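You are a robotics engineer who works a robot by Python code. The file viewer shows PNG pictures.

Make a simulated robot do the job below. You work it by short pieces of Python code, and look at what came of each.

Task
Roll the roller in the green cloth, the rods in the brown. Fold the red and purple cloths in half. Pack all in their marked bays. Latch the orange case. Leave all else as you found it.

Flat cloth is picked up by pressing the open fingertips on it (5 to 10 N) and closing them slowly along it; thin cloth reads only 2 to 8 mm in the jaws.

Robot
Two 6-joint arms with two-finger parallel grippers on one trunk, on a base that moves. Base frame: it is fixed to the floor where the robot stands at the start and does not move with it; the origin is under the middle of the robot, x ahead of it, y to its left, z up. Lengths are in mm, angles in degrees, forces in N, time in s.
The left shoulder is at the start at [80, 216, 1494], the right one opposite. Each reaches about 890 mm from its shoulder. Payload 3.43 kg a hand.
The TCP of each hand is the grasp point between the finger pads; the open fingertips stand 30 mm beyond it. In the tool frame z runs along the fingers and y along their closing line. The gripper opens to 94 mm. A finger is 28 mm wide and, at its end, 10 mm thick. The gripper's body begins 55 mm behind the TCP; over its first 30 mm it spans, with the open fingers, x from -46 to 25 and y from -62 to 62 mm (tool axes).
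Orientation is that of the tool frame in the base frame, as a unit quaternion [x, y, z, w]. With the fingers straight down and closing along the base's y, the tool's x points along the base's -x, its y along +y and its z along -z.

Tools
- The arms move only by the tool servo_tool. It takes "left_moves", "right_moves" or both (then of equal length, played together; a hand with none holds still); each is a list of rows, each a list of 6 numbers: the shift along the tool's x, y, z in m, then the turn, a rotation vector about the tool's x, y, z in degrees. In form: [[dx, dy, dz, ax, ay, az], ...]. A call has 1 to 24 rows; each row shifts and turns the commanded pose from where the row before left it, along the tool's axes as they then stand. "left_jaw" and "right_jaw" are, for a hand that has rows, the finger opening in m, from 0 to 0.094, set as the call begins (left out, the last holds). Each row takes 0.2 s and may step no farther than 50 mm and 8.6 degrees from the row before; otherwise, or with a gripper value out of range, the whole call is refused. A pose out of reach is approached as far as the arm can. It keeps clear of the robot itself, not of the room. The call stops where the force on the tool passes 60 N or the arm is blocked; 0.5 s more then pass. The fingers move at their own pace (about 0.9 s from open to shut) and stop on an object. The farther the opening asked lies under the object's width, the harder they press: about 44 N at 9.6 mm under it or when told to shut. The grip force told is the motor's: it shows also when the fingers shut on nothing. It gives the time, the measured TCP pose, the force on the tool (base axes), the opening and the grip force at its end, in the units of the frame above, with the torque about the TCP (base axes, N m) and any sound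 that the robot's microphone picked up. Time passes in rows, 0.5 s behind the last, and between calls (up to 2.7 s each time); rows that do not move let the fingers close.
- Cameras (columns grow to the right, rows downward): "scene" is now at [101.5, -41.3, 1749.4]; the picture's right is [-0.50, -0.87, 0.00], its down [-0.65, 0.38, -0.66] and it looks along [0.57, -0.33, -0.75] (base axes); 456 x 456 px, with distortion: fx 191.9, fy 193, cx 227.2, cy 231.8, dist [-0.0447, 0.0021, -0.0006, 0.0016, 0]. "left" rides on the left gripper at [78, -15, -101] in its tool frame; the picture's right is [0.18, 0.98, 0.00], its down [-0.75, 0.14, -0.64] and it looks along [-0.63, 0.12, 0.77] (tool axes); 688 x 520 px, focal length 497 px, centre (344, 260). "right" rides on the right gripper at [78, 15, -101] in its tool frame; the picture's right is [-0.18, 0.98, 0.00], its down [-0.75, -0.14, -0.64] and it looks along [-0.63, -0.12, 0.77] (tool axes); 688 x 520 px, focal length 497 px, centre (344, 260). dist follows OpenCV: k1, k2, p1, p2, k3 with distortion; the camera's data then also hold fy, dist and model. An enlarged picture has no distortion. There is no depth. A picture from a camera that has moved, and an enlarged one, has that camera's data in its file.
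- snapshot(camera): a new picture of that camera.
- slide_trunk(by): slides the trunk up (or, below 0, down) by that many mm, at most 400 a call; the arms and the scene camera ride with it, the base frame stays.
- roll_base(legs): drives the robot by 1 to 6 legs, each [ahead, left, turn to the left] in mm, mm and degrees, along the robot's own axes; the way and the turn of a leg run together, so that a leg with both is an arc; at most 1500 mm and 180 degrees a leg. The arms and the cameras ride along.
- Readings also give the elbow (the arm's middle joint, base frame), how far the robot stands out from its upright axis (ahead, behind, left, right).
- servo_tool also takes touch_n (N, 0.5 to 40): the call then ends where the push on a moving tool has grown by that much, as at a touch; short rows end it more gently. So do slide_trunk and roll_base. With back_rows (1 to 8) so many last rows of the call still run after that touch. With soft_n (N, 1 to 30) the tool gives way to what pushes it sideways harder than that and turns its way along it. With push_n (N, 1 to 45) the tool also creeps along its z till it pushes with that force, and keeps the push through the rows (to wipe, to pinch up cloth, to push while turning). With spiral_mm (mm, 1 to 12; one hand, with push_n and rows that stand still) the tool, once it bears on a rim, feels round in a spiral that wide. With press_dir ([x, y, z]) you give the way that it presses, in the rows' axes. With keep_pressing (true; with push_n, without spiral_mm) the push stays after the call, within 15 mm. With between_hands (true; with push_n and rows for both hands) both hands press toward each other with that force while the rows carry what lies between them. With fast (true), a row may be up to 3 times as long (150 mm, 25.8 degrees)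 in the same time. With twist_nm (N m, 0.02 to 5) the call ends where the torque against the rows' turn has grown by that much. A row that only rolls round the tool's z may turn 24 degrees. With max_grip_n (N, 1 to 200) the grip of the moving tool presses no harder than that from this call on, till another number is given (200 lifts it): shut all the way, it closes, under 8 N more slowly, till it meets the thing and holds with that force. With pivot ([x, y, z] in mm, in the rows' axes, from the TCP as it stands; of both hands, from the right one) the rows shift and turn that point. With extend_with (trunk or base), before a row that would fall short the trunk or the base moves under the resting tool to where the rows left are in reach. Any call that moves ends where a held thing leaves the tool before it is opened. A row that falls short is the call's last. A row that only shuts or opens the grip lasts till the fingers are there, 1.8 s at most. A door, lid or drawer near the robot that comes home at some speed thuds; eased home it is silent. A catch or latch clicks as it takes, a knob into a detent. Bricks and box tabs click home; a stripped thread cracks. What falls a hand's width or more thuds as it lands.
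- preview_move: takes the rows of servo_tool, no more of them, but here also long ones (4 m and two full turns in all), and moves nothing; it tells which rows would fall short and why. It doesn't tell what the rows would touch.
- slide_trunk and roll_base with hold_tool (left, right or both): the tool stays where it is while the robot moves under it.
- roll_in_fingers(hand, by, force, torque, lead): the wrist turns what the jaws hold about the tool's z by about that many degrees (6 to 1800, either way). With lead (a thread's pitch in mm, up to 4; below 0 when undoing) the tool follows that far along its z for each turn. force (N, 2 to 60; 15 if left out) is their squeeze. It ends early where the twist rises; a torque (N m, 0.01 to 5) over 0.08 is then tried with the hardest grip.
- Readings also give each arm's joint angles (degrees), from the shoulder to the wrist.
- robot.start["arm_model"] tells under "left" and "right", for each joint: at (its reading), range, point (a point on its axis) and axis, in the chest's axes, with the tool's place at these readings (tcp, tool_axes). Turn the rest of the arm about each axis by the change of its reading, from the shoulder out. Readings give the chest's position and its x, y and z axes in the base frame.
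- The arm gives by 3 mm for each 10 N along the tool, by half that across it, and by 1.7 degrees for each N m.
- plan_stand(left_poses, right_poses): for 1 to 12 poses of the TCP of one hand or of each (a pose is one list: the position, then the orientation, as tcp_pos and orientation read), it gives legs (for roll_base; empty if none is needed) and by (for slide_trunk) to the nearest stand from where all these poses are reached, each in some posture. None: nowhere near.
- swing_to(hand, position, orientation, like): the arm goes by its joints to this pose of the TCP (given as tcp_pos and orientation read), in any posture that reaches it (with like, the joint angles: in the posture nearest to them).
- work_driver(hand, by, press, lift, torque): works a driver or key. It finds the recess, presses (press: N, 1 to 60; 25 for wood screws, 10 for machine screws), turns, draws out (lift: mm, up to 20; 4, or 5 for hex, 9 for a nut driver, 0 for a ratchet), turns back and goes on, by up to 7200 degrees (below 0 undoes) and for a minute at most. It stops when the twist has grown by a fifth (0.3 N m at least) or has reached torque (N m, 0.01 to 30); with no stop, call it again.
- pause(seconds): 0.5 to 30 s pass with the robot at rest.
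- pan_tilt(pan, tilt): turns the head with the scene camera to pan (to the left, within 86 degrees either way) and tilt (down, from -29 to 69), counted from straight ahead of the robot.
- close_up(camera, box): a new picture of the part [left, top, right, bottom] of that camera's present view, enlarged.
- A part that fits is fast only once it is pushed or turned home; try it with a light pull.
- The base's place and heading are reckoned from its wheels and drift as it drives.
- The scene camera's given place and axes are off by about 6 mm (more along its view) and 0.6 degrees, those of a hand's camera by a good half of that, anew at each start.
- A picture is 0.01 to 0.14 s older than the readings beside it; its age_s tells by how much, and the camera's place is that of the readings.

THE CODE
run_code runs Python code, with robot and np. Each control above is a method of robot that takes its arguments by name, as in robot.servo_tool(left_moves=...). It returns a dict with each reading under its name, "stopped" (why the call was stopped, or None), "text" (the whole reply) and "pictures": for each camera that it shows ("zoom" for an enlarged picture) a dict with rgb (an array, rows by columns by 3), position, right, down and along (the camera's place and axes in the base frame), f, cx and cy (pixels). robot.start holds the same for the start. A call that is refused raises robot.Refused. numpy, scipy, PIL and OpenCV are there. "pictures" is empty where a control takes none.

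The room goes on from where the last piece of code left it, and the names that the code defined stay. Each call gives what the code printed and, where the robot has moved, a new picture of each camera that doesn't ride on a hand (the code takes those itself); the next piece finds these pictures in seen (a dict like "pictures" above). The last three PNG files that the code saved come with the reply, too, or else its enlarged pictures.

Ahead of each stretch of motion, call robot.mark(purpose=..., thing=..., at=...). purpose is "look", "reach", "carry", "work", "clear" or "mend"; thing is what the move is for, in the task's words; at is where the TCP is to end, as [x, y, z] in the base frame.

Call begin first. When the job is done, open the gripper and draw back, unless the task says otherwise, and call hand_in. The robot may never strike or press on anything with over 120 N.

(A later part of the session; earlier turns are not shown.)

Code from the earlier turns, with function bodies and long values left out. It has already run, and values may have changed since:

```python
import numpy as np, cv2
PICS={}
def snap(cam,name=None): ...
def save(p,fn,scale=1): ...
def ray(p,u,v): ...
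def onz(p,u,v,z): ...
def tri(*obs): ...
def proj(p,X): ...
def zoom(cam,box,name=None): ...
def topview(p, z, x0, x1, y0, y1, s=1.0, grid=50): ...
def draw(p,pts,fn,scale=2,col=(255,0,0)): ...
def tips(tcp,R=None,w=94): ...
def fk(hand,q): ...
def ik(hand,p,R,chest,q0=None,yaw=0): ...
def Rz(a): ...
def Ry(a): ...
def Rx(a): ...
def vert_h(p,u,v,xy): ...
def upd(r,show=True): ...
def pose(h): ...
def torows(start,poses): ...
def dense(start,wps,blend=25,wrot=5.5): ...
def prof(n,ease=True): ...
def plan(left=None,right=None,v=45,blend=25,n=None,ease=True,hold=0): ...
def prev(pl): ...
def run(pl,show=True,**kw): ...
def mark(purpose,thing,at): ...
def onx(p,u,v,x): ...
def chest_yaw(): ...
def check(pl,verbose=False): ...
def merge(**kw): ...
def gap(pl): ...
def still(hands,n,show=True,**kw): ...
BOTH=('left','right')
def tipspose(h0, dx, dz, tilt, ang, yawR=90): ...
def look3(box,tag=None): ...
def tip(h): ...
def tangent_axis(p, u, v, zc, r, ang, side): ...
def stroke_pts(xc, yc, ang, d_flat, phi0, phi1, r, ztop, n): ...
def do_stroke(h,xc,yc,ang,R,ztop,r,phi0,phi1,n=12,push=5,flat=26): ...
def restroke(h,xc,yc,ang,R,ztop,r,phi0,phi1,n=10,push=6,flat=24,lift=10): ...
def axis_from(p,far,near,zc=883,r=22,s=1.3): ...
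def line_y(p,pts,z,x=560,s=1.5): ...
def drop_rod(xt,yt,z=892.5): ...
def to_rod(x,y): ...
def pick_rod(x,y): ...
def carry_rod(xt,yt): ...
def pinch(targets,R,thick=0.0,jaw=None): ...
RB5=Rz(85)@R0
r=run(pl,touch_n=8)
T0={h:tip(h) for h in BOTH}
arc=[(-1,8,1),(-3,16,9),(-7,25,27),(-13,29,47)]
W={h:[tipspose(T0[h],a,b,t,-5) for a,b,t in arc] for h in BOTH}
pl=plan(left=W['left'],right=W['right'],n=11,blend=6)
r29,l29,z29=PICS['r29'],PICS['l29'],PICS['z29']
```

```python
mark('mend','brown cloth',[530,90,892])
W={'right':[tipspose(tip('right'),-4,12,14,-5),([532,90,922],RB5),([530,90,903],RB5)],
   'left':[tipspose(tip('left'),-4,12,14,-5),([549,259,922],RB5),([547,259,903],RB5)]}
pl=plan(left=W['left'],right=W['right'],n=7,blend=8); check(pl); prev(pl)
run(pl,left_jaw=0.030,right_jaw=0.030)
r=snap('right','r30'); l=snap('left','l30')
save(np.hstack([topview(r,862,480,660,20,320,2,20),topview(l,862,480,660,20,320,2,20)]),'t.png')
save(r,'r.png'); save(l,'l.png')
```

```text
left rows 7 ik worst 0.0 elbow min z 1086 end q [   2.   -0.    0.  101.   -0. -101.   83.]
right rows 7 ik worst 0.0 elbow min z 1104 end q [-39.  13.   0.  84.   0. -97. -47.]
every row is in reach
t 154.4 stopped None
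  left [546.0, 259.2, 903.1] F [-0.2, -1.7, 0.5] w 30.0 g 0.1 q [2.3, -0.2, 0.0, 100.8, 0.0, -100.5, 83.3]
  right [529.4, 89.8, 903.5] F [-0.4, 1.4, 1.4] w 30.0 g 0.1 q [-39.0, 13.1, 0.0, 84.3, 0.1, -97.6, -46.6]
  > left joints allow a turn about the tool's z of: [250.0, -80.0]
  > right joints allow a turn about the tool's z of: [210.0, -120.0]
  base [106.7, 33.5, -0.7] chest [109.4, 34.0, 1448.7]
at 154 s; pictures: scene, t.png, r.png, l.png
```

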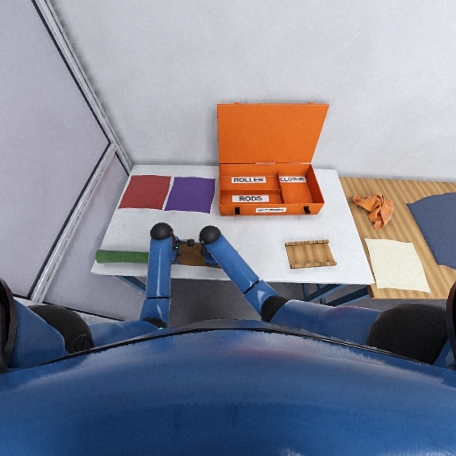

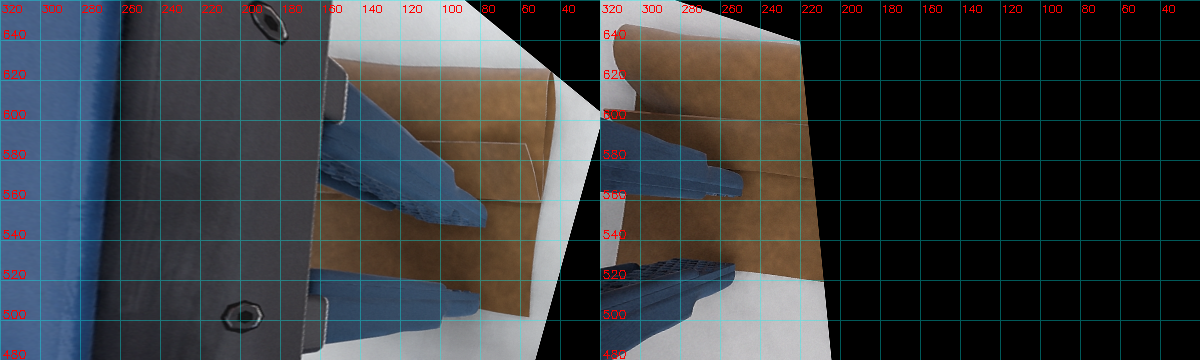

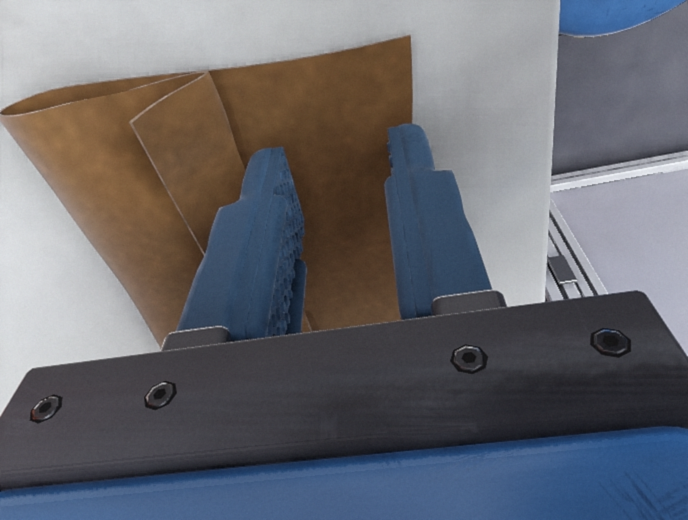

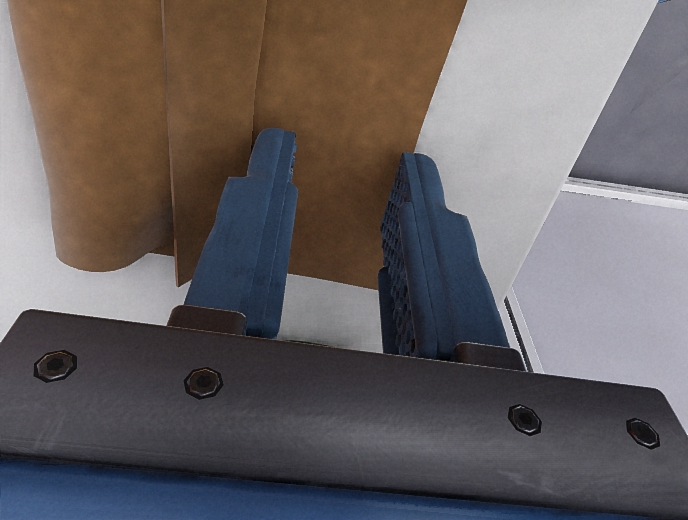

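```python
def pinch(targets,R,thick=0.0,shift=None):
    run(plan(**{h:[([t[0],t[1],889.8+thick],R)] for h,t in targets.items()},n=3),show=False)
    r=still(list(targets),3,push_n=7,show=False)
    print('pressed',[(h,r[h+'_tcp_pos'],r[h+'_force']) for h in targets])
    kw={h+'_jaw':0.0 for h in targets}
    if shift is None:
        r=still(list(targets),6,push_n=7,max_grip_n=30,show=False,**kw)
    else:
        pl={}
        for h in targets:
            p,Rh=pose(h); pl[h]=[(p+np.array(shift)*f,Rh) for f in (0.25,0.5,0.75,1,1,1)]
        r=run(pl,show=False,push_n=7,max_grip_n=30,**kw)
    print('pinched',[(h,r[h+'_tcp_pos'],r[h+'_force'],r[h+'_grip_width'],r[h+'_grip_force']) for h in targets],r['stopped'])
mark('work','brown cloth',[541,89,892])
pinch({'right':(530,90),'left':(548,259)},RB5,shift=Rz(-5)@[11,0,0])
r=snap('right','r31'); l=snap('left','l31')
save(r,'r.png',1.3); save(l,'l.png',1.3)
```

```text
pressed [('right', [530.0, 90.0, 891.6], [0.4, 1.7, 6.2]), ('left', [547.9, 258.4, 891.7], [-0.9, -0.3, 7.4])]
pinched [('right', [540.7, 89.8, 891.7], [-2.0, 2.3, 6.5], 2.2, 25.9), ('left', [559.4, 257.1, 891.7], [-3.0, -1.9, 6.5], 1.4, 36.0)] None
at 158 s; pictures: scene, r.png, l.png
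```

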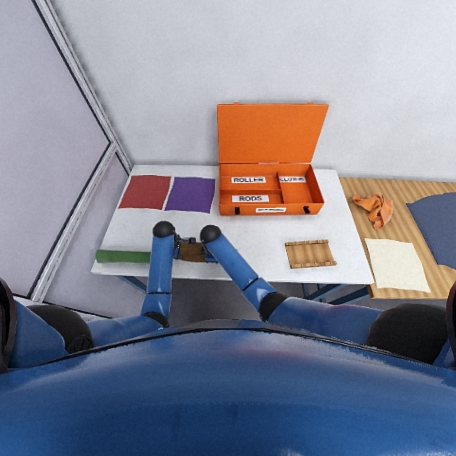

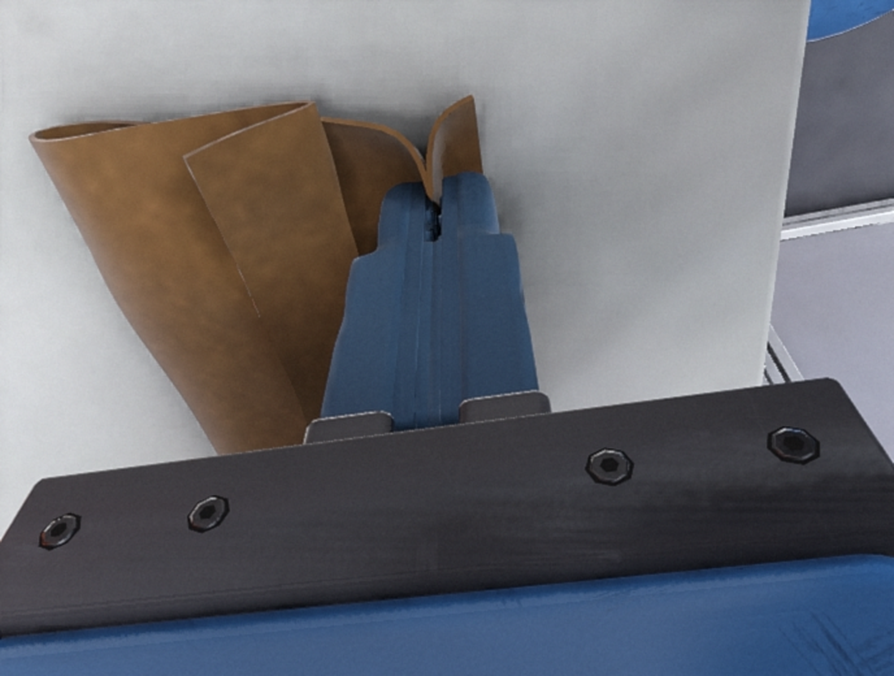

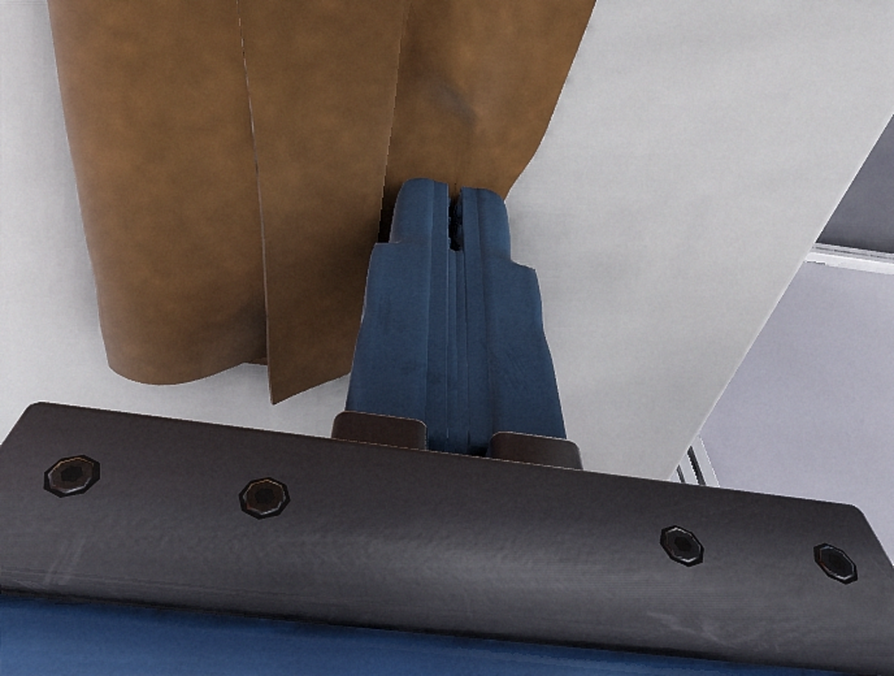

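```python
save(zoom('left',[260,40,460,210]),'l0.png',1.2)
T0={h:tip(h) for h in BOTH}
arc=[(3,13,-1),(13,28,-4)]
W={h:[tipspose(T0[h],a,b,t,-5) for a,b,t in arc] for h in BOTH}
pl=plan(left=W['left'],right=W['right'],n=5,blend=6)
mark('work','brown cloth',T0['right']+[108,-9,50])
run(pl)
save(snap('right','r32'),'r.png',1.3); save(snap('left','l32'),'l.png',1.3)
```

```text
t 159.6 stopped None
  left [574.5, 256.0, 917.0] F [-0.5, -2.2, -0.6] w 1.6 g 26.2 q [1.5, 6.6, 0.0, 95.1, -0.5, -105.6, 83.8]
  right [555.3, 88.3, 916.4] F [0.5, 2.9, -0.6] w 2.0 g 26.9 q [-35.8, 18.2, 0.0, 79.3, 2.4, -100.5, -49.5]
  > left joints allow a turn about the tool's z of: [250.0, -80.0]
  > right joints allow a turn about the tool's z of: [220.0, -120.0]
  base [106.7, 33.5, -0.7] chest [109.0, 33.8, 1448.7]
at 160 s; pictures: scene, l0.png, r.png, l.png
```

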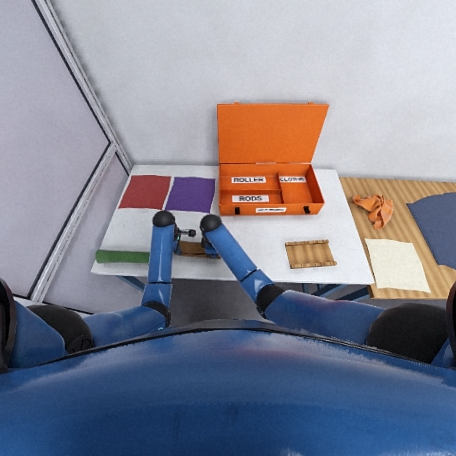

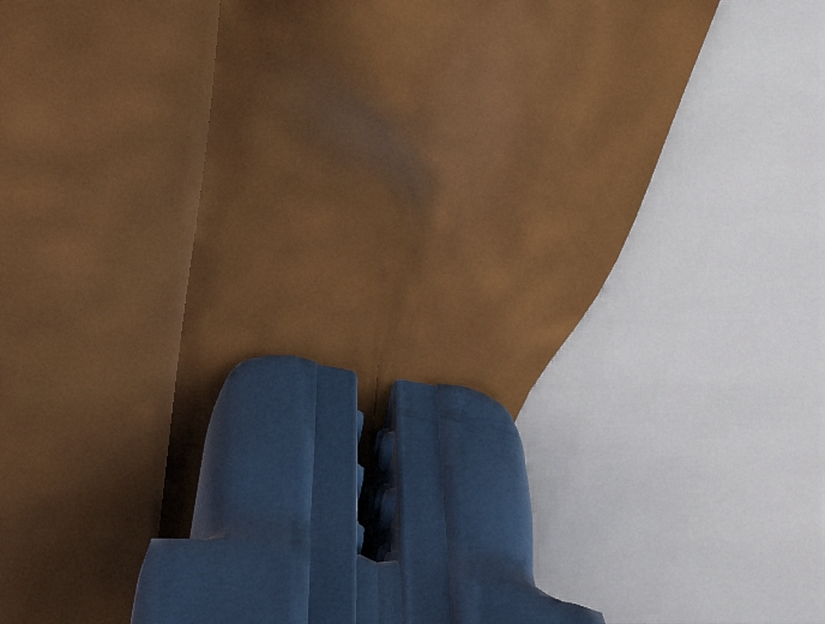

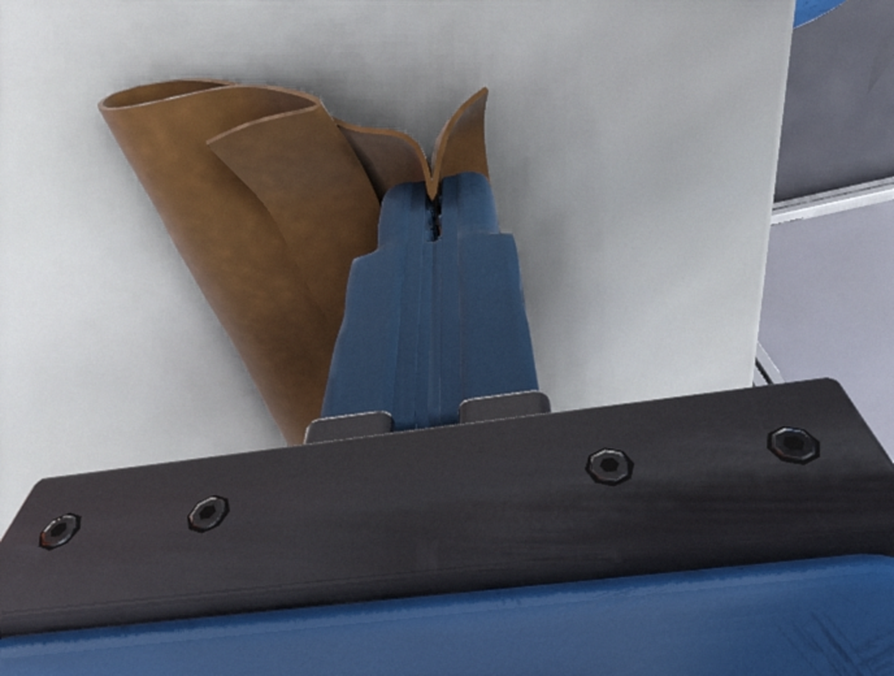

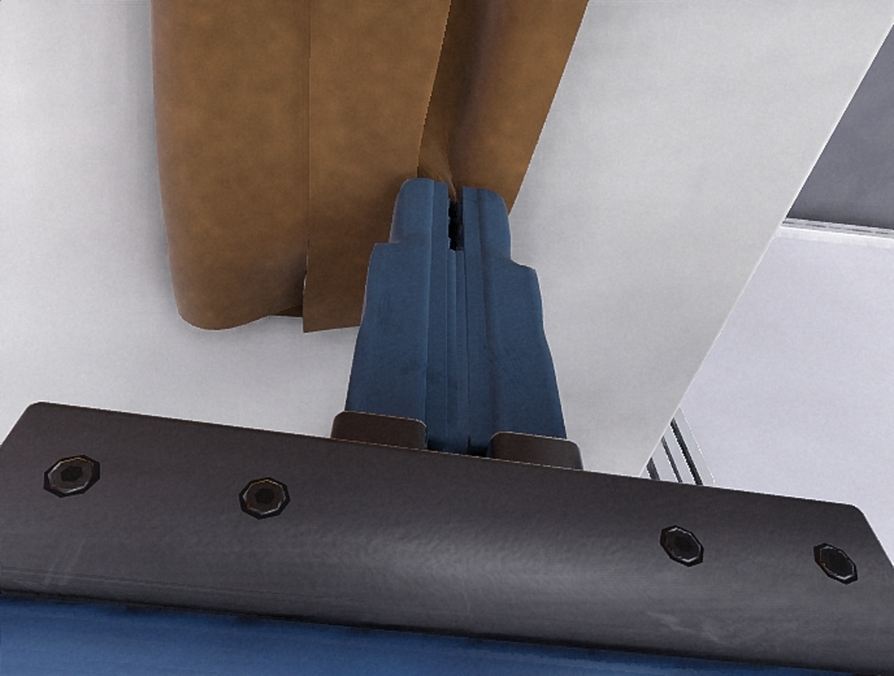

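```python
arc=[(28,41,-8),(52,43,-12),(78,35,-16),(98,26,-18)]
W={h:[tipspose(T0[h],a,b,t,-5) for a,b,t in arc] for h in BOTH}
pl=plan(left=W['left'],right=W['right'],n=14,blend=8); check(pl); prev(pl)
run(pl)
look3([160,210,240,290],'33')
```

```text
left rows 14 ik worst 0.0 elbow min z 1095 end q [  -0.   32.    0.   56.   -1. -106.   86.]
right rows 14 ik worst 0.0 elbow min z 1118 end q [-27.  45.   0.  31.   9. -92. -60.]
every row is in reach
t 162.8 stopped None
  left [666.4, 248.3, 915.2] F [-2.2, 1.1, 0.9] w 1.4 g 26.7 q [0.1, 31.6, 0.0, 56.2, -1.2, -105.7, 85.7]
  right [648.5, 79.8, 915.9] F [1.0, 2.1, 0.9] w 2.0 g 27.2 q [-26.7, 45.4, 0.0, 31.2, 9.2, -92.2, -59.5]
  > left joints allow a turn about the tool's z of: [250.0, -80.0]
  > right joints allow a turn about the tool's z of: [230.0, -110.0]
  base [106.7, 33.5, -0.7] chest [109.5, 33.9, 1448.7]
at 165 s; pictures: scene, r.png, l.png, z.png
```

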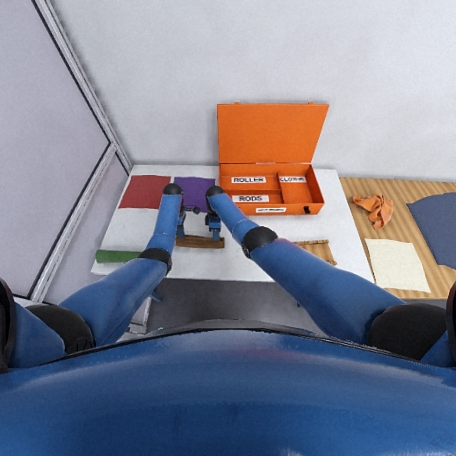

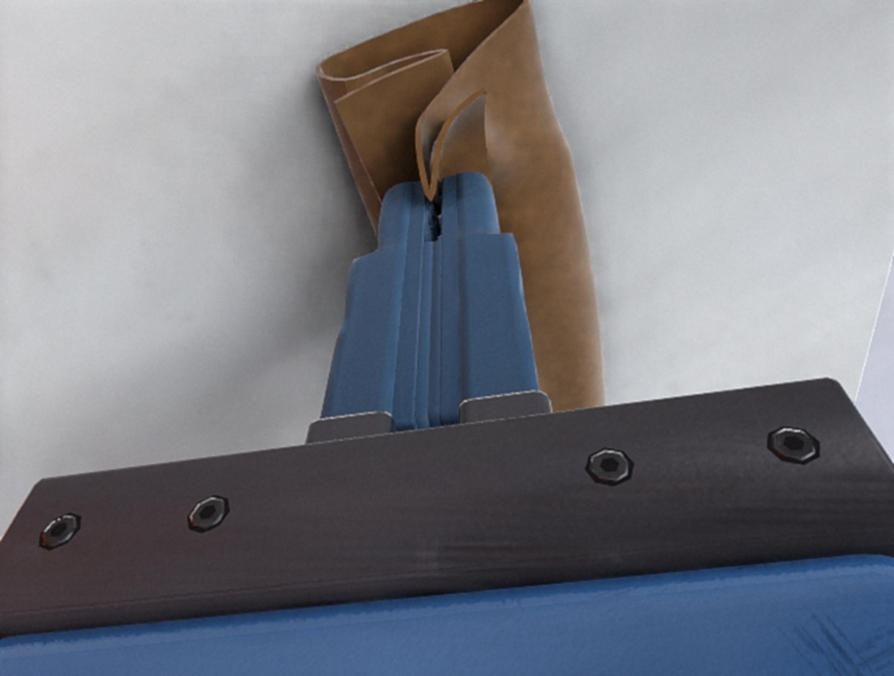

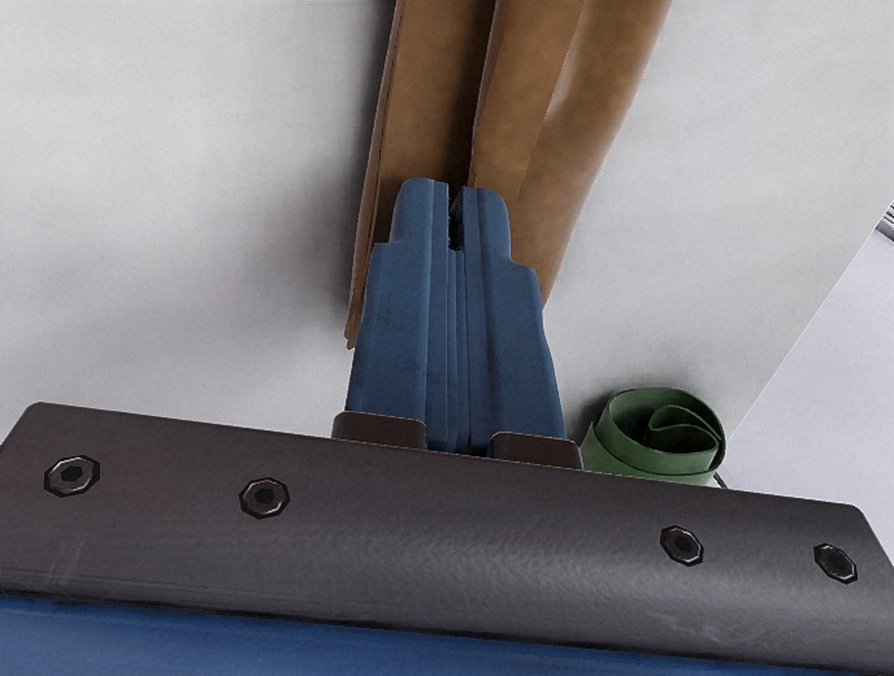

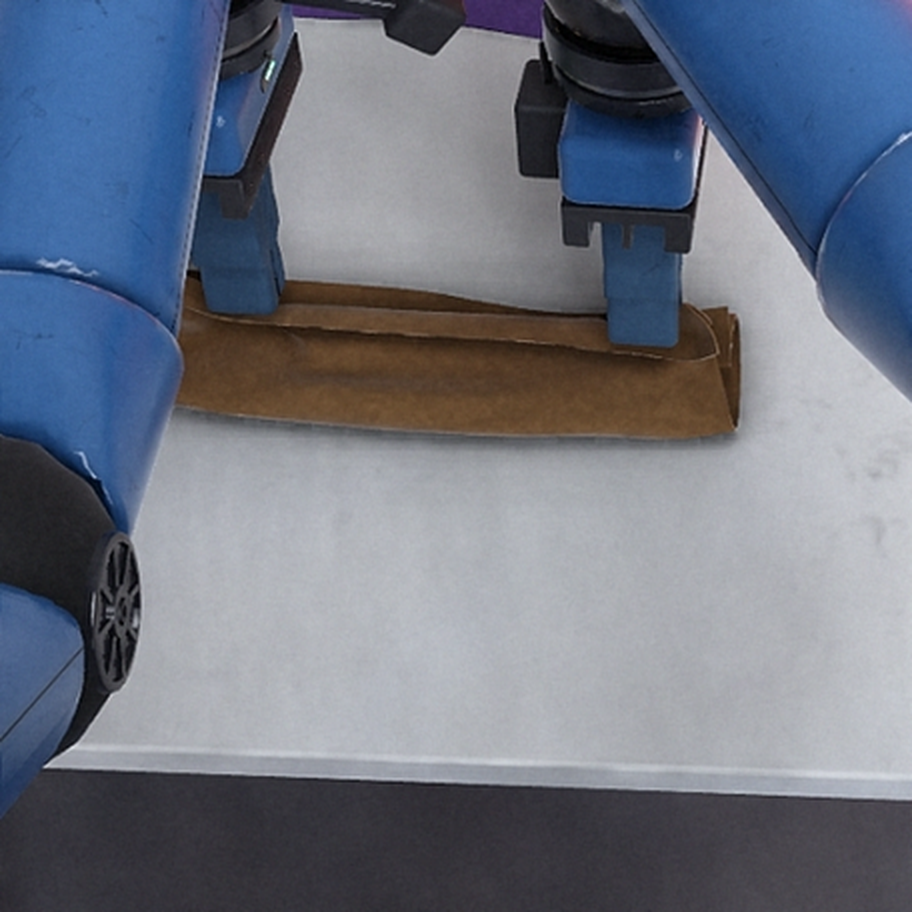

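```python
r33,l33,z33=PICS['r33'],PICS['l33'],PICS['z33']
print(tip('right'),tip('left'))
for u,v in ((582,215),(597,300),(605,390)): print('near r',tangent_axis(r33,u/1.3,v/1.3,867.5,7.5,-5,-1))
for u,v in ((660,30),(590,190),(555,280)): print('near l',tangent_axis(l33,u/1.3,v/1.3,867.5,7.5,-5,-1))
for u,v in ((345,150),(372,220)): print('far r',tangent_axis(r33,u/1.3,v/1.3,867.5,7.3,-5,1))
for u,v in ((392,30),(365,200)): print('far l',tangent_axis(l33,u/1.3,v/1.3,867.5,7.3,-5,1))
for u,v in ((300,422),(500,436),(650,437)): print('near s',tangent_axis(z33,u/2,v/2,867.5,7.5,-5,-1))
print('crease',[onz(r33,447/1.3,50/1.3,z) for z in (872,876,880)])
save(zoom('right',[220,0,480,200]),'r.png',1.4)
```

```text
[639.2  80.6 887.4] [657.2 249.  886.7]
near r [605.1  99.6 867.5]
near r [604.7 131.  867.5]
near r [607.1 171.2 867.5]
near l [611.5 206.2 867.5]
near l [618.1 246.7 867.5]
near l [621.5 276.3 867.5]
far r [645.3  59.4 867.5]
far r [645.7  79.  867.5]
far l [660.1 210.3 867.5]
far l [664.9 250.5 867.5]
near s [609.8 224.2 867.5]
near s [602.5 139.8 867.5]
near s [601.3  77.  867.5]
crease [array([623.5,  44.8, 872. ]), array([624.5,  43.5, 876. ]), array([625.5,  42.3, 880. ])]
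at 165 s; pictures: r.png
```

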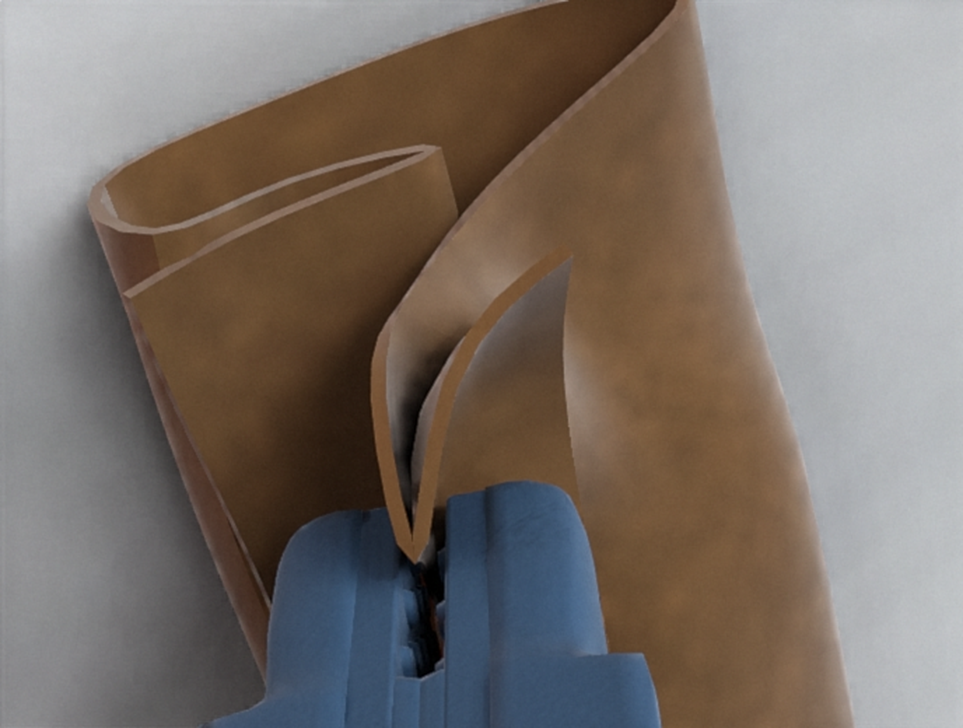

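```python
T1={h:tip(h) for h in BOTH}
def tp(h,dx,z,t): 
    return tipspose([T1[h][0],T1[h][1],z],dx,0,t,-5)
W={h:[tp(h,1,876.5,-18),tp(h,-6,877.5,-18),tp(h,-14,879.5,-18),tp(h,-28,880,-18)] for h in BOTH}
pl=plan(left=W['left'],right=W['right'],n=12,blend=3,ease=False); check(pl)
mark('mend','brown cloth',pl['right'][-1][0])
run(pl,touch_n=8)
look3([160,210,240,290],'34'); save(zoom('right',[220,0,480,200]),'r.png',1.4)
```

```text
left rows 12 ik worst 0.0 elbow min z 1140 end q [   0.   26.    0.   64.   -1. -108.   85.]
right rows 12 ik worst 0.0 elbow min z 1185 end q [-28.  38.   0.  44.  10. -97. -58.]
t 167.5 stopped None
  left [637.9, 251.5, 909.3] F [1.4, -3.1, -0.5] w 1.6 g 26.5 q [0.3, 26.2, 0.0, 64.0, -1.4, -108.5, 84.9]
  right [620.0, 82.6, 908.6] F [1.4, 2.6, 0.6] w 2.0 g 27.3 q [-28.3, 37.8, 0.0, 44.1, 9.6, -97.2, -57.6]
  > left joints allow a turn about the tool's z of: [250.0, -80.0]
  > right joints allow a turn about the tool's z of: [230.0, -110.0]
  base [106.7, 33.5, -0.7] chest [109.1, 33.9, 1448.7]
at 168 s; pictures: scene, l.png, z.png, r.png
```

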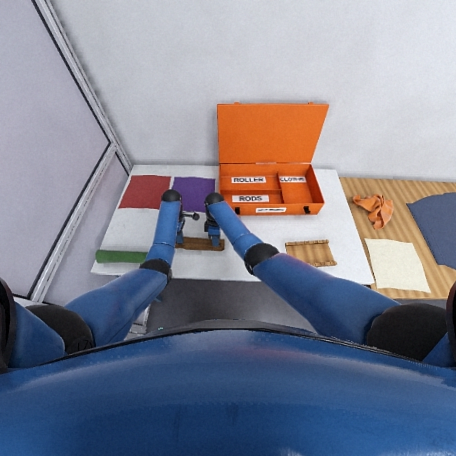

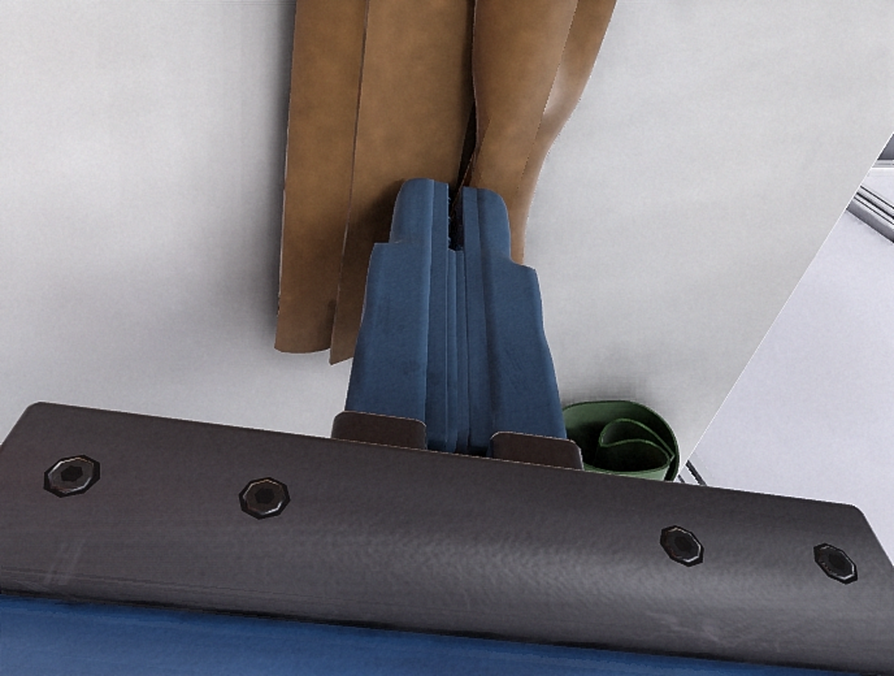

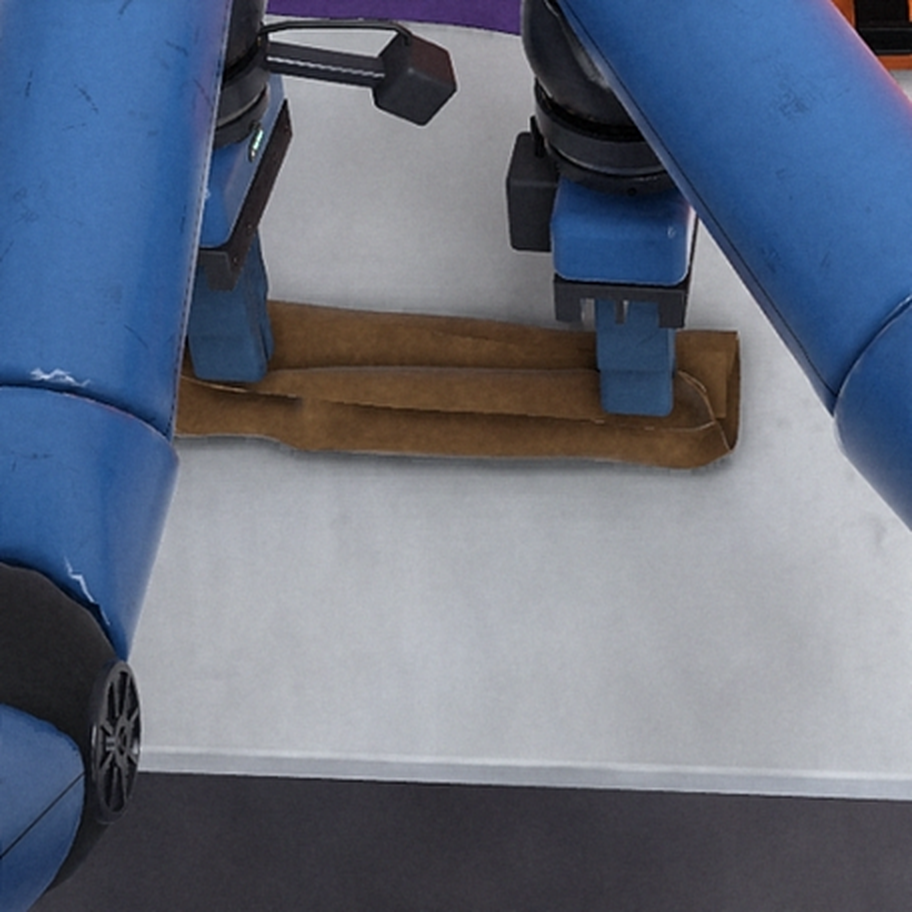

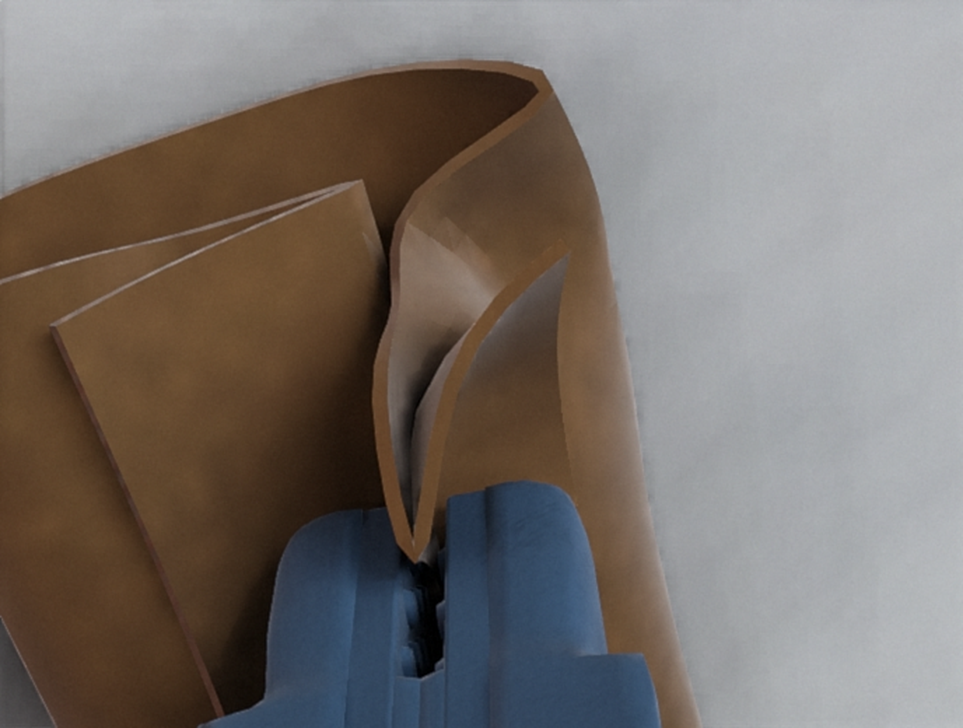

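```python
r34,l34,z34=PICS['r34'],PICS['l34'],PICS['z34']
save(r34,'r.png',1.3)
print(tip('right'),tip('left'))
for u,v in ((294,30),(283,200)): print('far l',tangent_axis(l34,u/1.3,v/1.3,867.5,7.3,-5,1))
for u,v in ((300,303),(500,322),(700,331)): print('far s',tangent_axis(z34,u/2,v/2,867.5,7.3,-5,1), 'before',tangent_axis(z33,300/2,281/2,867.5,7.3,-5,1))
for u,v in ((220,436),(400,455),(650,466)): print('near s',tangent_axis(z34,u/2,v/2,867.5,7.5,-5,-1))
zz=zoom('right',[220,0,480,200]); print('crease',[onz(zz,360/1.4,182/1.4,z) for z in (872,876,880)],'leg',onz(zz,55/1.4,325/1.4,880))
print('leg l',onz(l34,355/1.3,150/1.3,878), 'before',onz(l33,385/1.3,110/1.3,878))
```

```text
[610.8  83.4 880.1] [628.5 252.3 880.8]
far l [652.2 211.3 867.5]
far l [656.8 247.8 867.5]
far s [650.  229.5 867.5] before [660.9 230.4 867.5]
far s [639.8 143.  867.5] before [660.9 230.4 867.5]
far s [634.5  57.3 867.5] before [660.9 230.4 867.5]
near s [603.6 257.2 867.5]
near s [594.1 181.1 867.5]
near s [588.   76.8 867.5]
crease [array([605.6,  45.3, 872. ]), array([606.3,  44. , 876. ]), array([607. ,  42.8, 880. ])] leg [630.5  44.1 880. ]
leg l [649.9 230.3 878. ] before [671.  221.7 878. ]
at 168 s; pictures: r.png
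```

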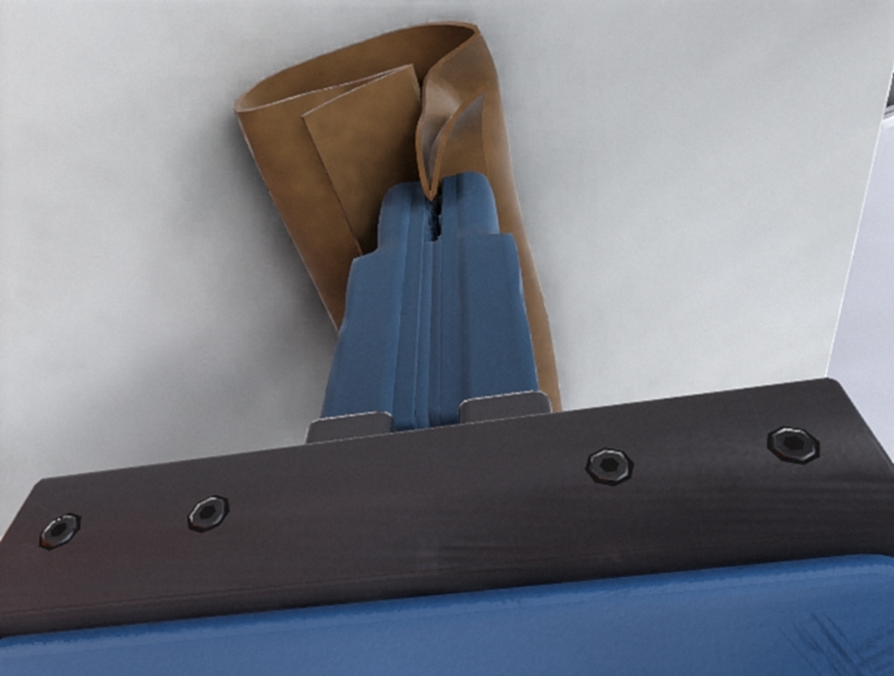

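```python
W={h:[tp(h,-24,887,-18),tp(h,-8,887,-18),tp(h,-7,877.5,-18),tp(h,-14,878,-18),tp(h,-22,879,-18),tp(h,-30,879.5,-18)] for h in BOTH}
pl=plan(left=W['left'],right=W['right'],n=13,blend=3,ease=False); check(pl)
run(pl,touch_n=10)
look3([160,210,240,290],'35')
r35,l35,z35=PICS['r35'],PICS['l35'],PICS['z35']
```

```text
left rows 13 ik worst 0.0 elbow min z 1139 end q [   0.   26.    0.   64.   -1. -108.   85.]
right rows 13 ik worst 0.0 elbow min z 1184 end q [-28.  37.   0.  45.  10. -97. -57.]
t 170.7 stopped None
  left [636.4, 250.8, 908.0] F [1.5, -1.8, 1.5] w 1.6 g 26.5 q [0.3, 25.6, 0.0, 64.8, -1.4, -108.2, 85.0]
  right [618.8, 82.4, 908.3] F [2.0, 2.5, 0.7] w 2.0 g 27.5 q [-28.3, 37.5, 0.0, 44.6, 9.6, -97.4, -57.5]
  > left joints allow a turn about the tool's z of: [250.0, -80.0]
  > right joints allow a turn about the tool's z of: [230.0, -110.0]
  base [106.7, 33.5, -0.7] chest [109.0, 33.9, 1448.7]
at 171 s; pictures: scene, r.png, l.png, z.png
```

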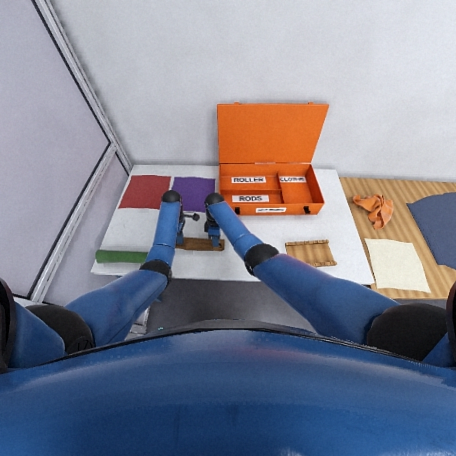

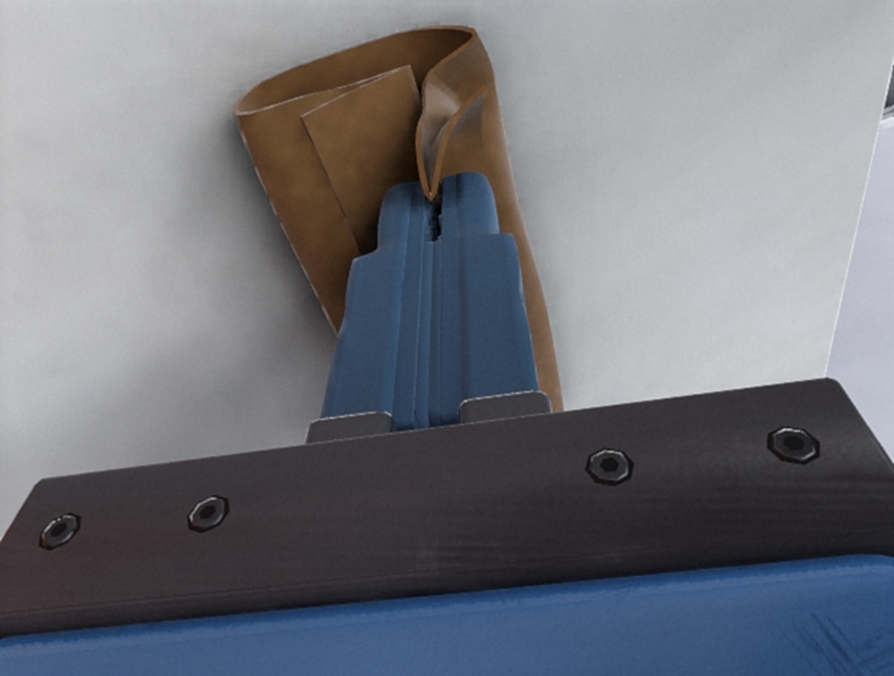

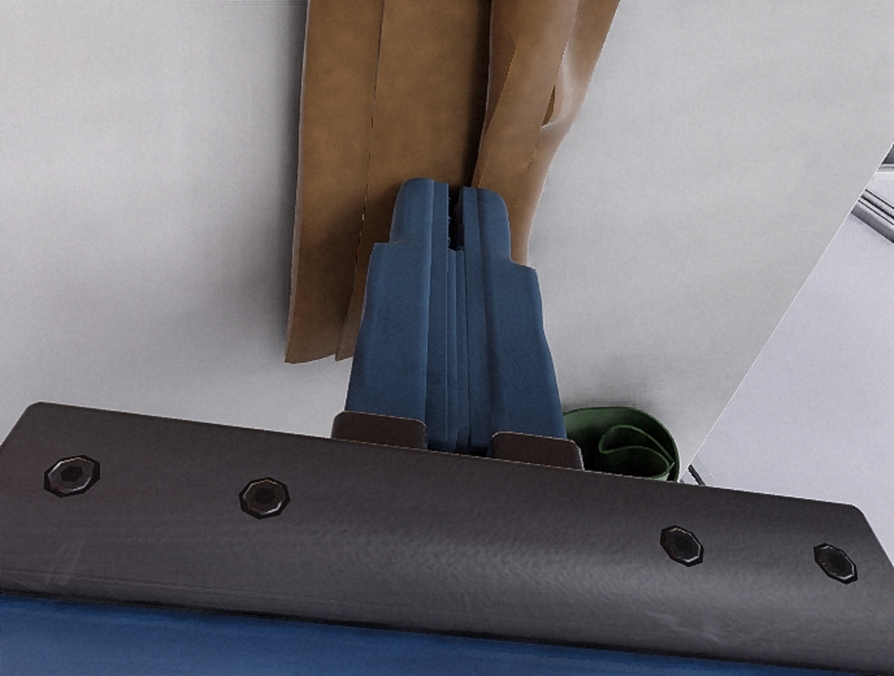

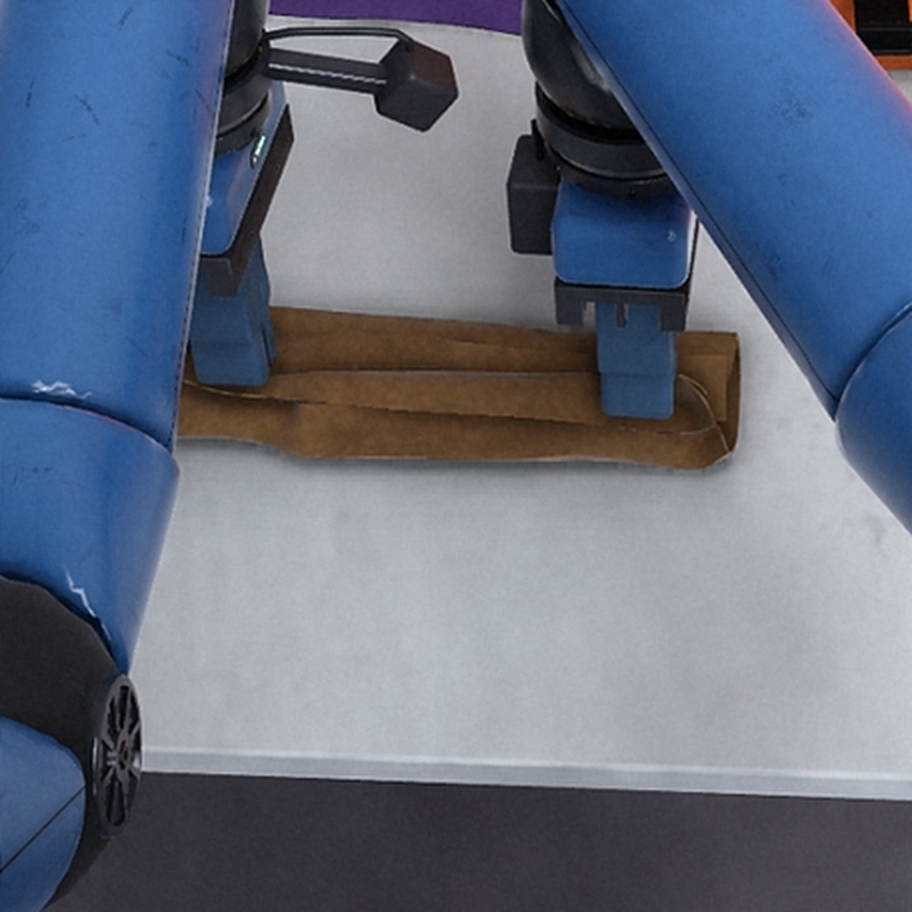

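```python
# offsets are from T1 (right tips x 639.2); near rod at 604
inv=[(-34,895,-12),(-34,911,-6),(-27,912,-6),(-14,905,-8),(-4,894,-10),(4,885,-10),(18,882,-10),(32,880,-10)]
W={h:[tp(h,a,z,t) for a,z,t in inv] for h in BOTH}
pl=plan(left=W['left'],right=W['right'],n=20,blend=4); check(pl); prev(pl)
mark('work','brown cloth',pl['right'][-1][0])
run(pl)
look3([160,205,240,285],'36')
r36,l36,z36=PICS['r36'],PICS['l36'],PICS['z36']
```

```text
left rows 20 ik worst 0.0 elbow min z 1112 end q [ -0.  32.   0.  56.  -1. -98.  86.]
right rows 20 ik worst 0.0 elbow min z 1143 end q [-27.  45.   0.  31.   5. -85. -60.]
every row is in reach
t 175.4 stopped None
  left [694.5, 245.1, 909.8] F [-1.0, 1.4, -0.9] w 1.4 g 26.7 q [-0.1, 31.8, 0.0, 56.2, -0.7, -97.9, 85.5]
  right [676.4, 76.9, 908.7] F [0.4, 2.2, -0.2] w 2.0 g 27.6 q [-26.6, 45.4, 0.0, 31.1, 5.2, -85.2, -59.9]
  > left joints allow a turn about the tool's z of: [250.0, -80.0]
  > right joints allow a turn about the tool's z of: [230.0, -110.0]
  base [106.7, 33.5, -0.7] chest [109.5, 33.8, 1448.7]
at 176 s; pictures: scene, r.png, l.png, z.png
```

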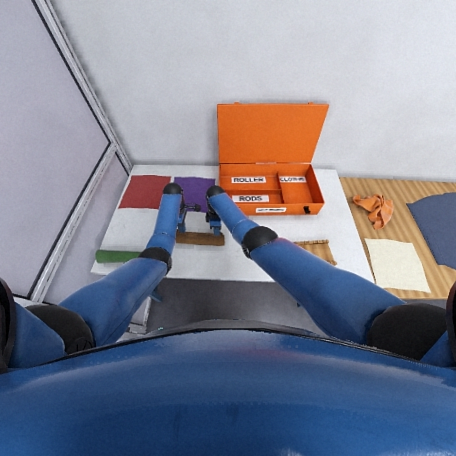

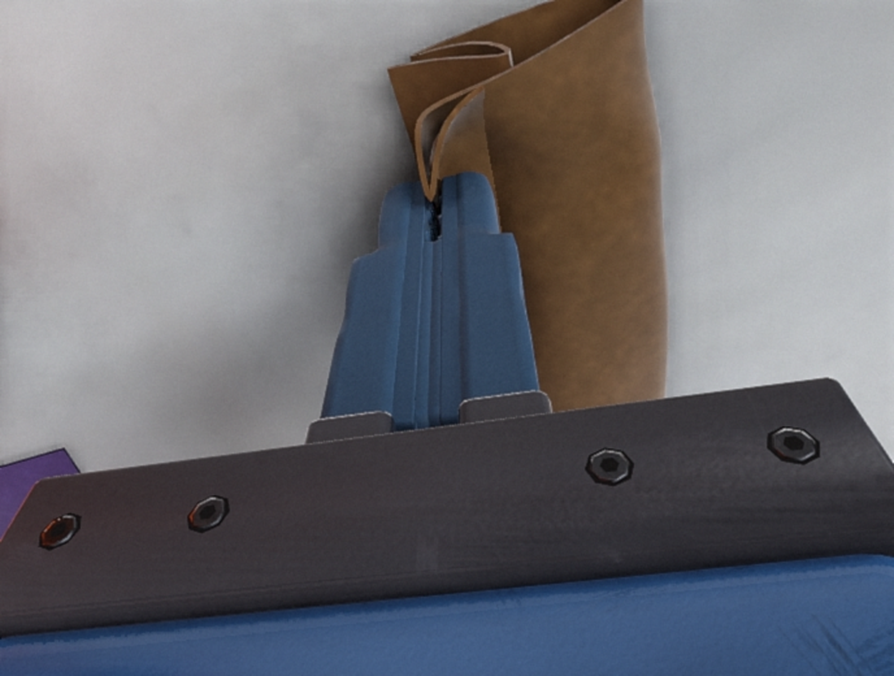

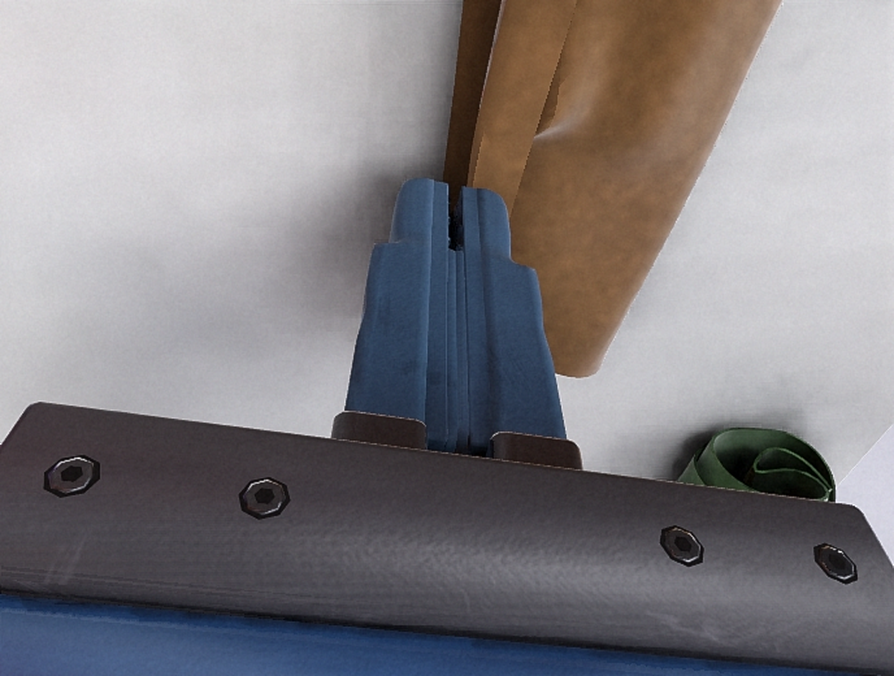

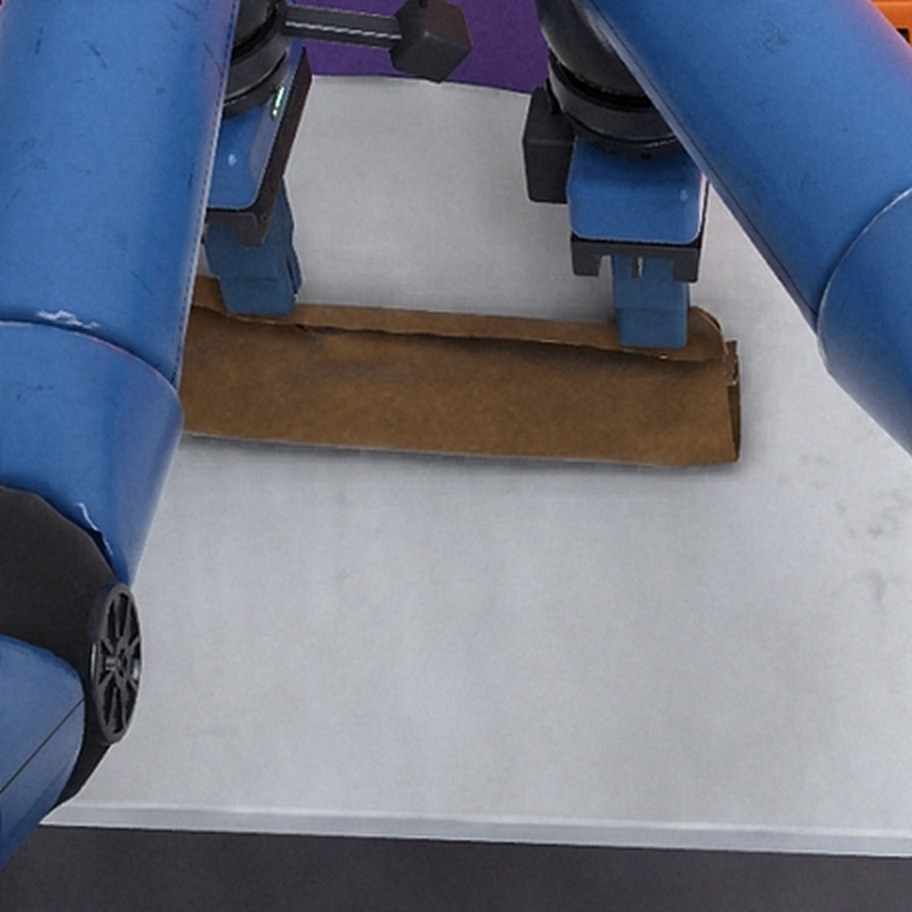

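```python
print(tip('right'),tip('left'))
for u,v in ((660,160),(665,260),(665,380)): print('near r',tangent_axis(r36,u/1.3,v/1.3,867.5,7.3,-5,-1))
for u,v in ((770,20),(690,190),(630,310)): print('near l',tangent_axis(l36,u/1.3,v/1.3,867.5,7.3,-5,-1))
for u,v in ((250,441),(450,455),(650,464)): print('near s',tangent_axis(z36,u/2,v/2,867.5,7.3,-5,-1))
print('far fold r',[onz(r36,412/1.3,57/1.3,z) for z in (862,866,870)])
print('crease r',[onz(r36,510/1.3,50/1.3,z) for z in (872,876)],'leg',onz(r36,388/1.3,69/1.3,878))
print('far l',[onz(l36,u/1.3,v/1.3,876) for u,v in ((461,20),(446,160))])
save(zoom('right',[270,0,520,130]),'r.png',1.5)
```

```text
[671.1  77.3 879.2] [689.3 245.5 880.3]
near r [622.1  79.7 867.5]
near r [622.5 110.  867.5]
near r [625.2 156.7 867.5]
near l [628.2 197.2 867.5]
near l [632.  237.4 867.5]
near l [636.7 276.  867.5]
near s [627.5 247.3 867.5]
near s [620.  162.  867.5]
near s [614.8  77.3 867.5]
far fold r [array([666. ,  40.6, 862. ]), array([666.2,  39.4, 866. ]), array([666.3,  38.3, 870. ])]
crease r [array([646.4,  42.9, 872. ]), array([647.2,  41.6, 876. ])] leg [671.9  36.7 878. ]
far l [array([690.5, 200. , 876. ]), array([690.6, 228.7, 876. ])]
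at 176 s; pictures: r.png
```

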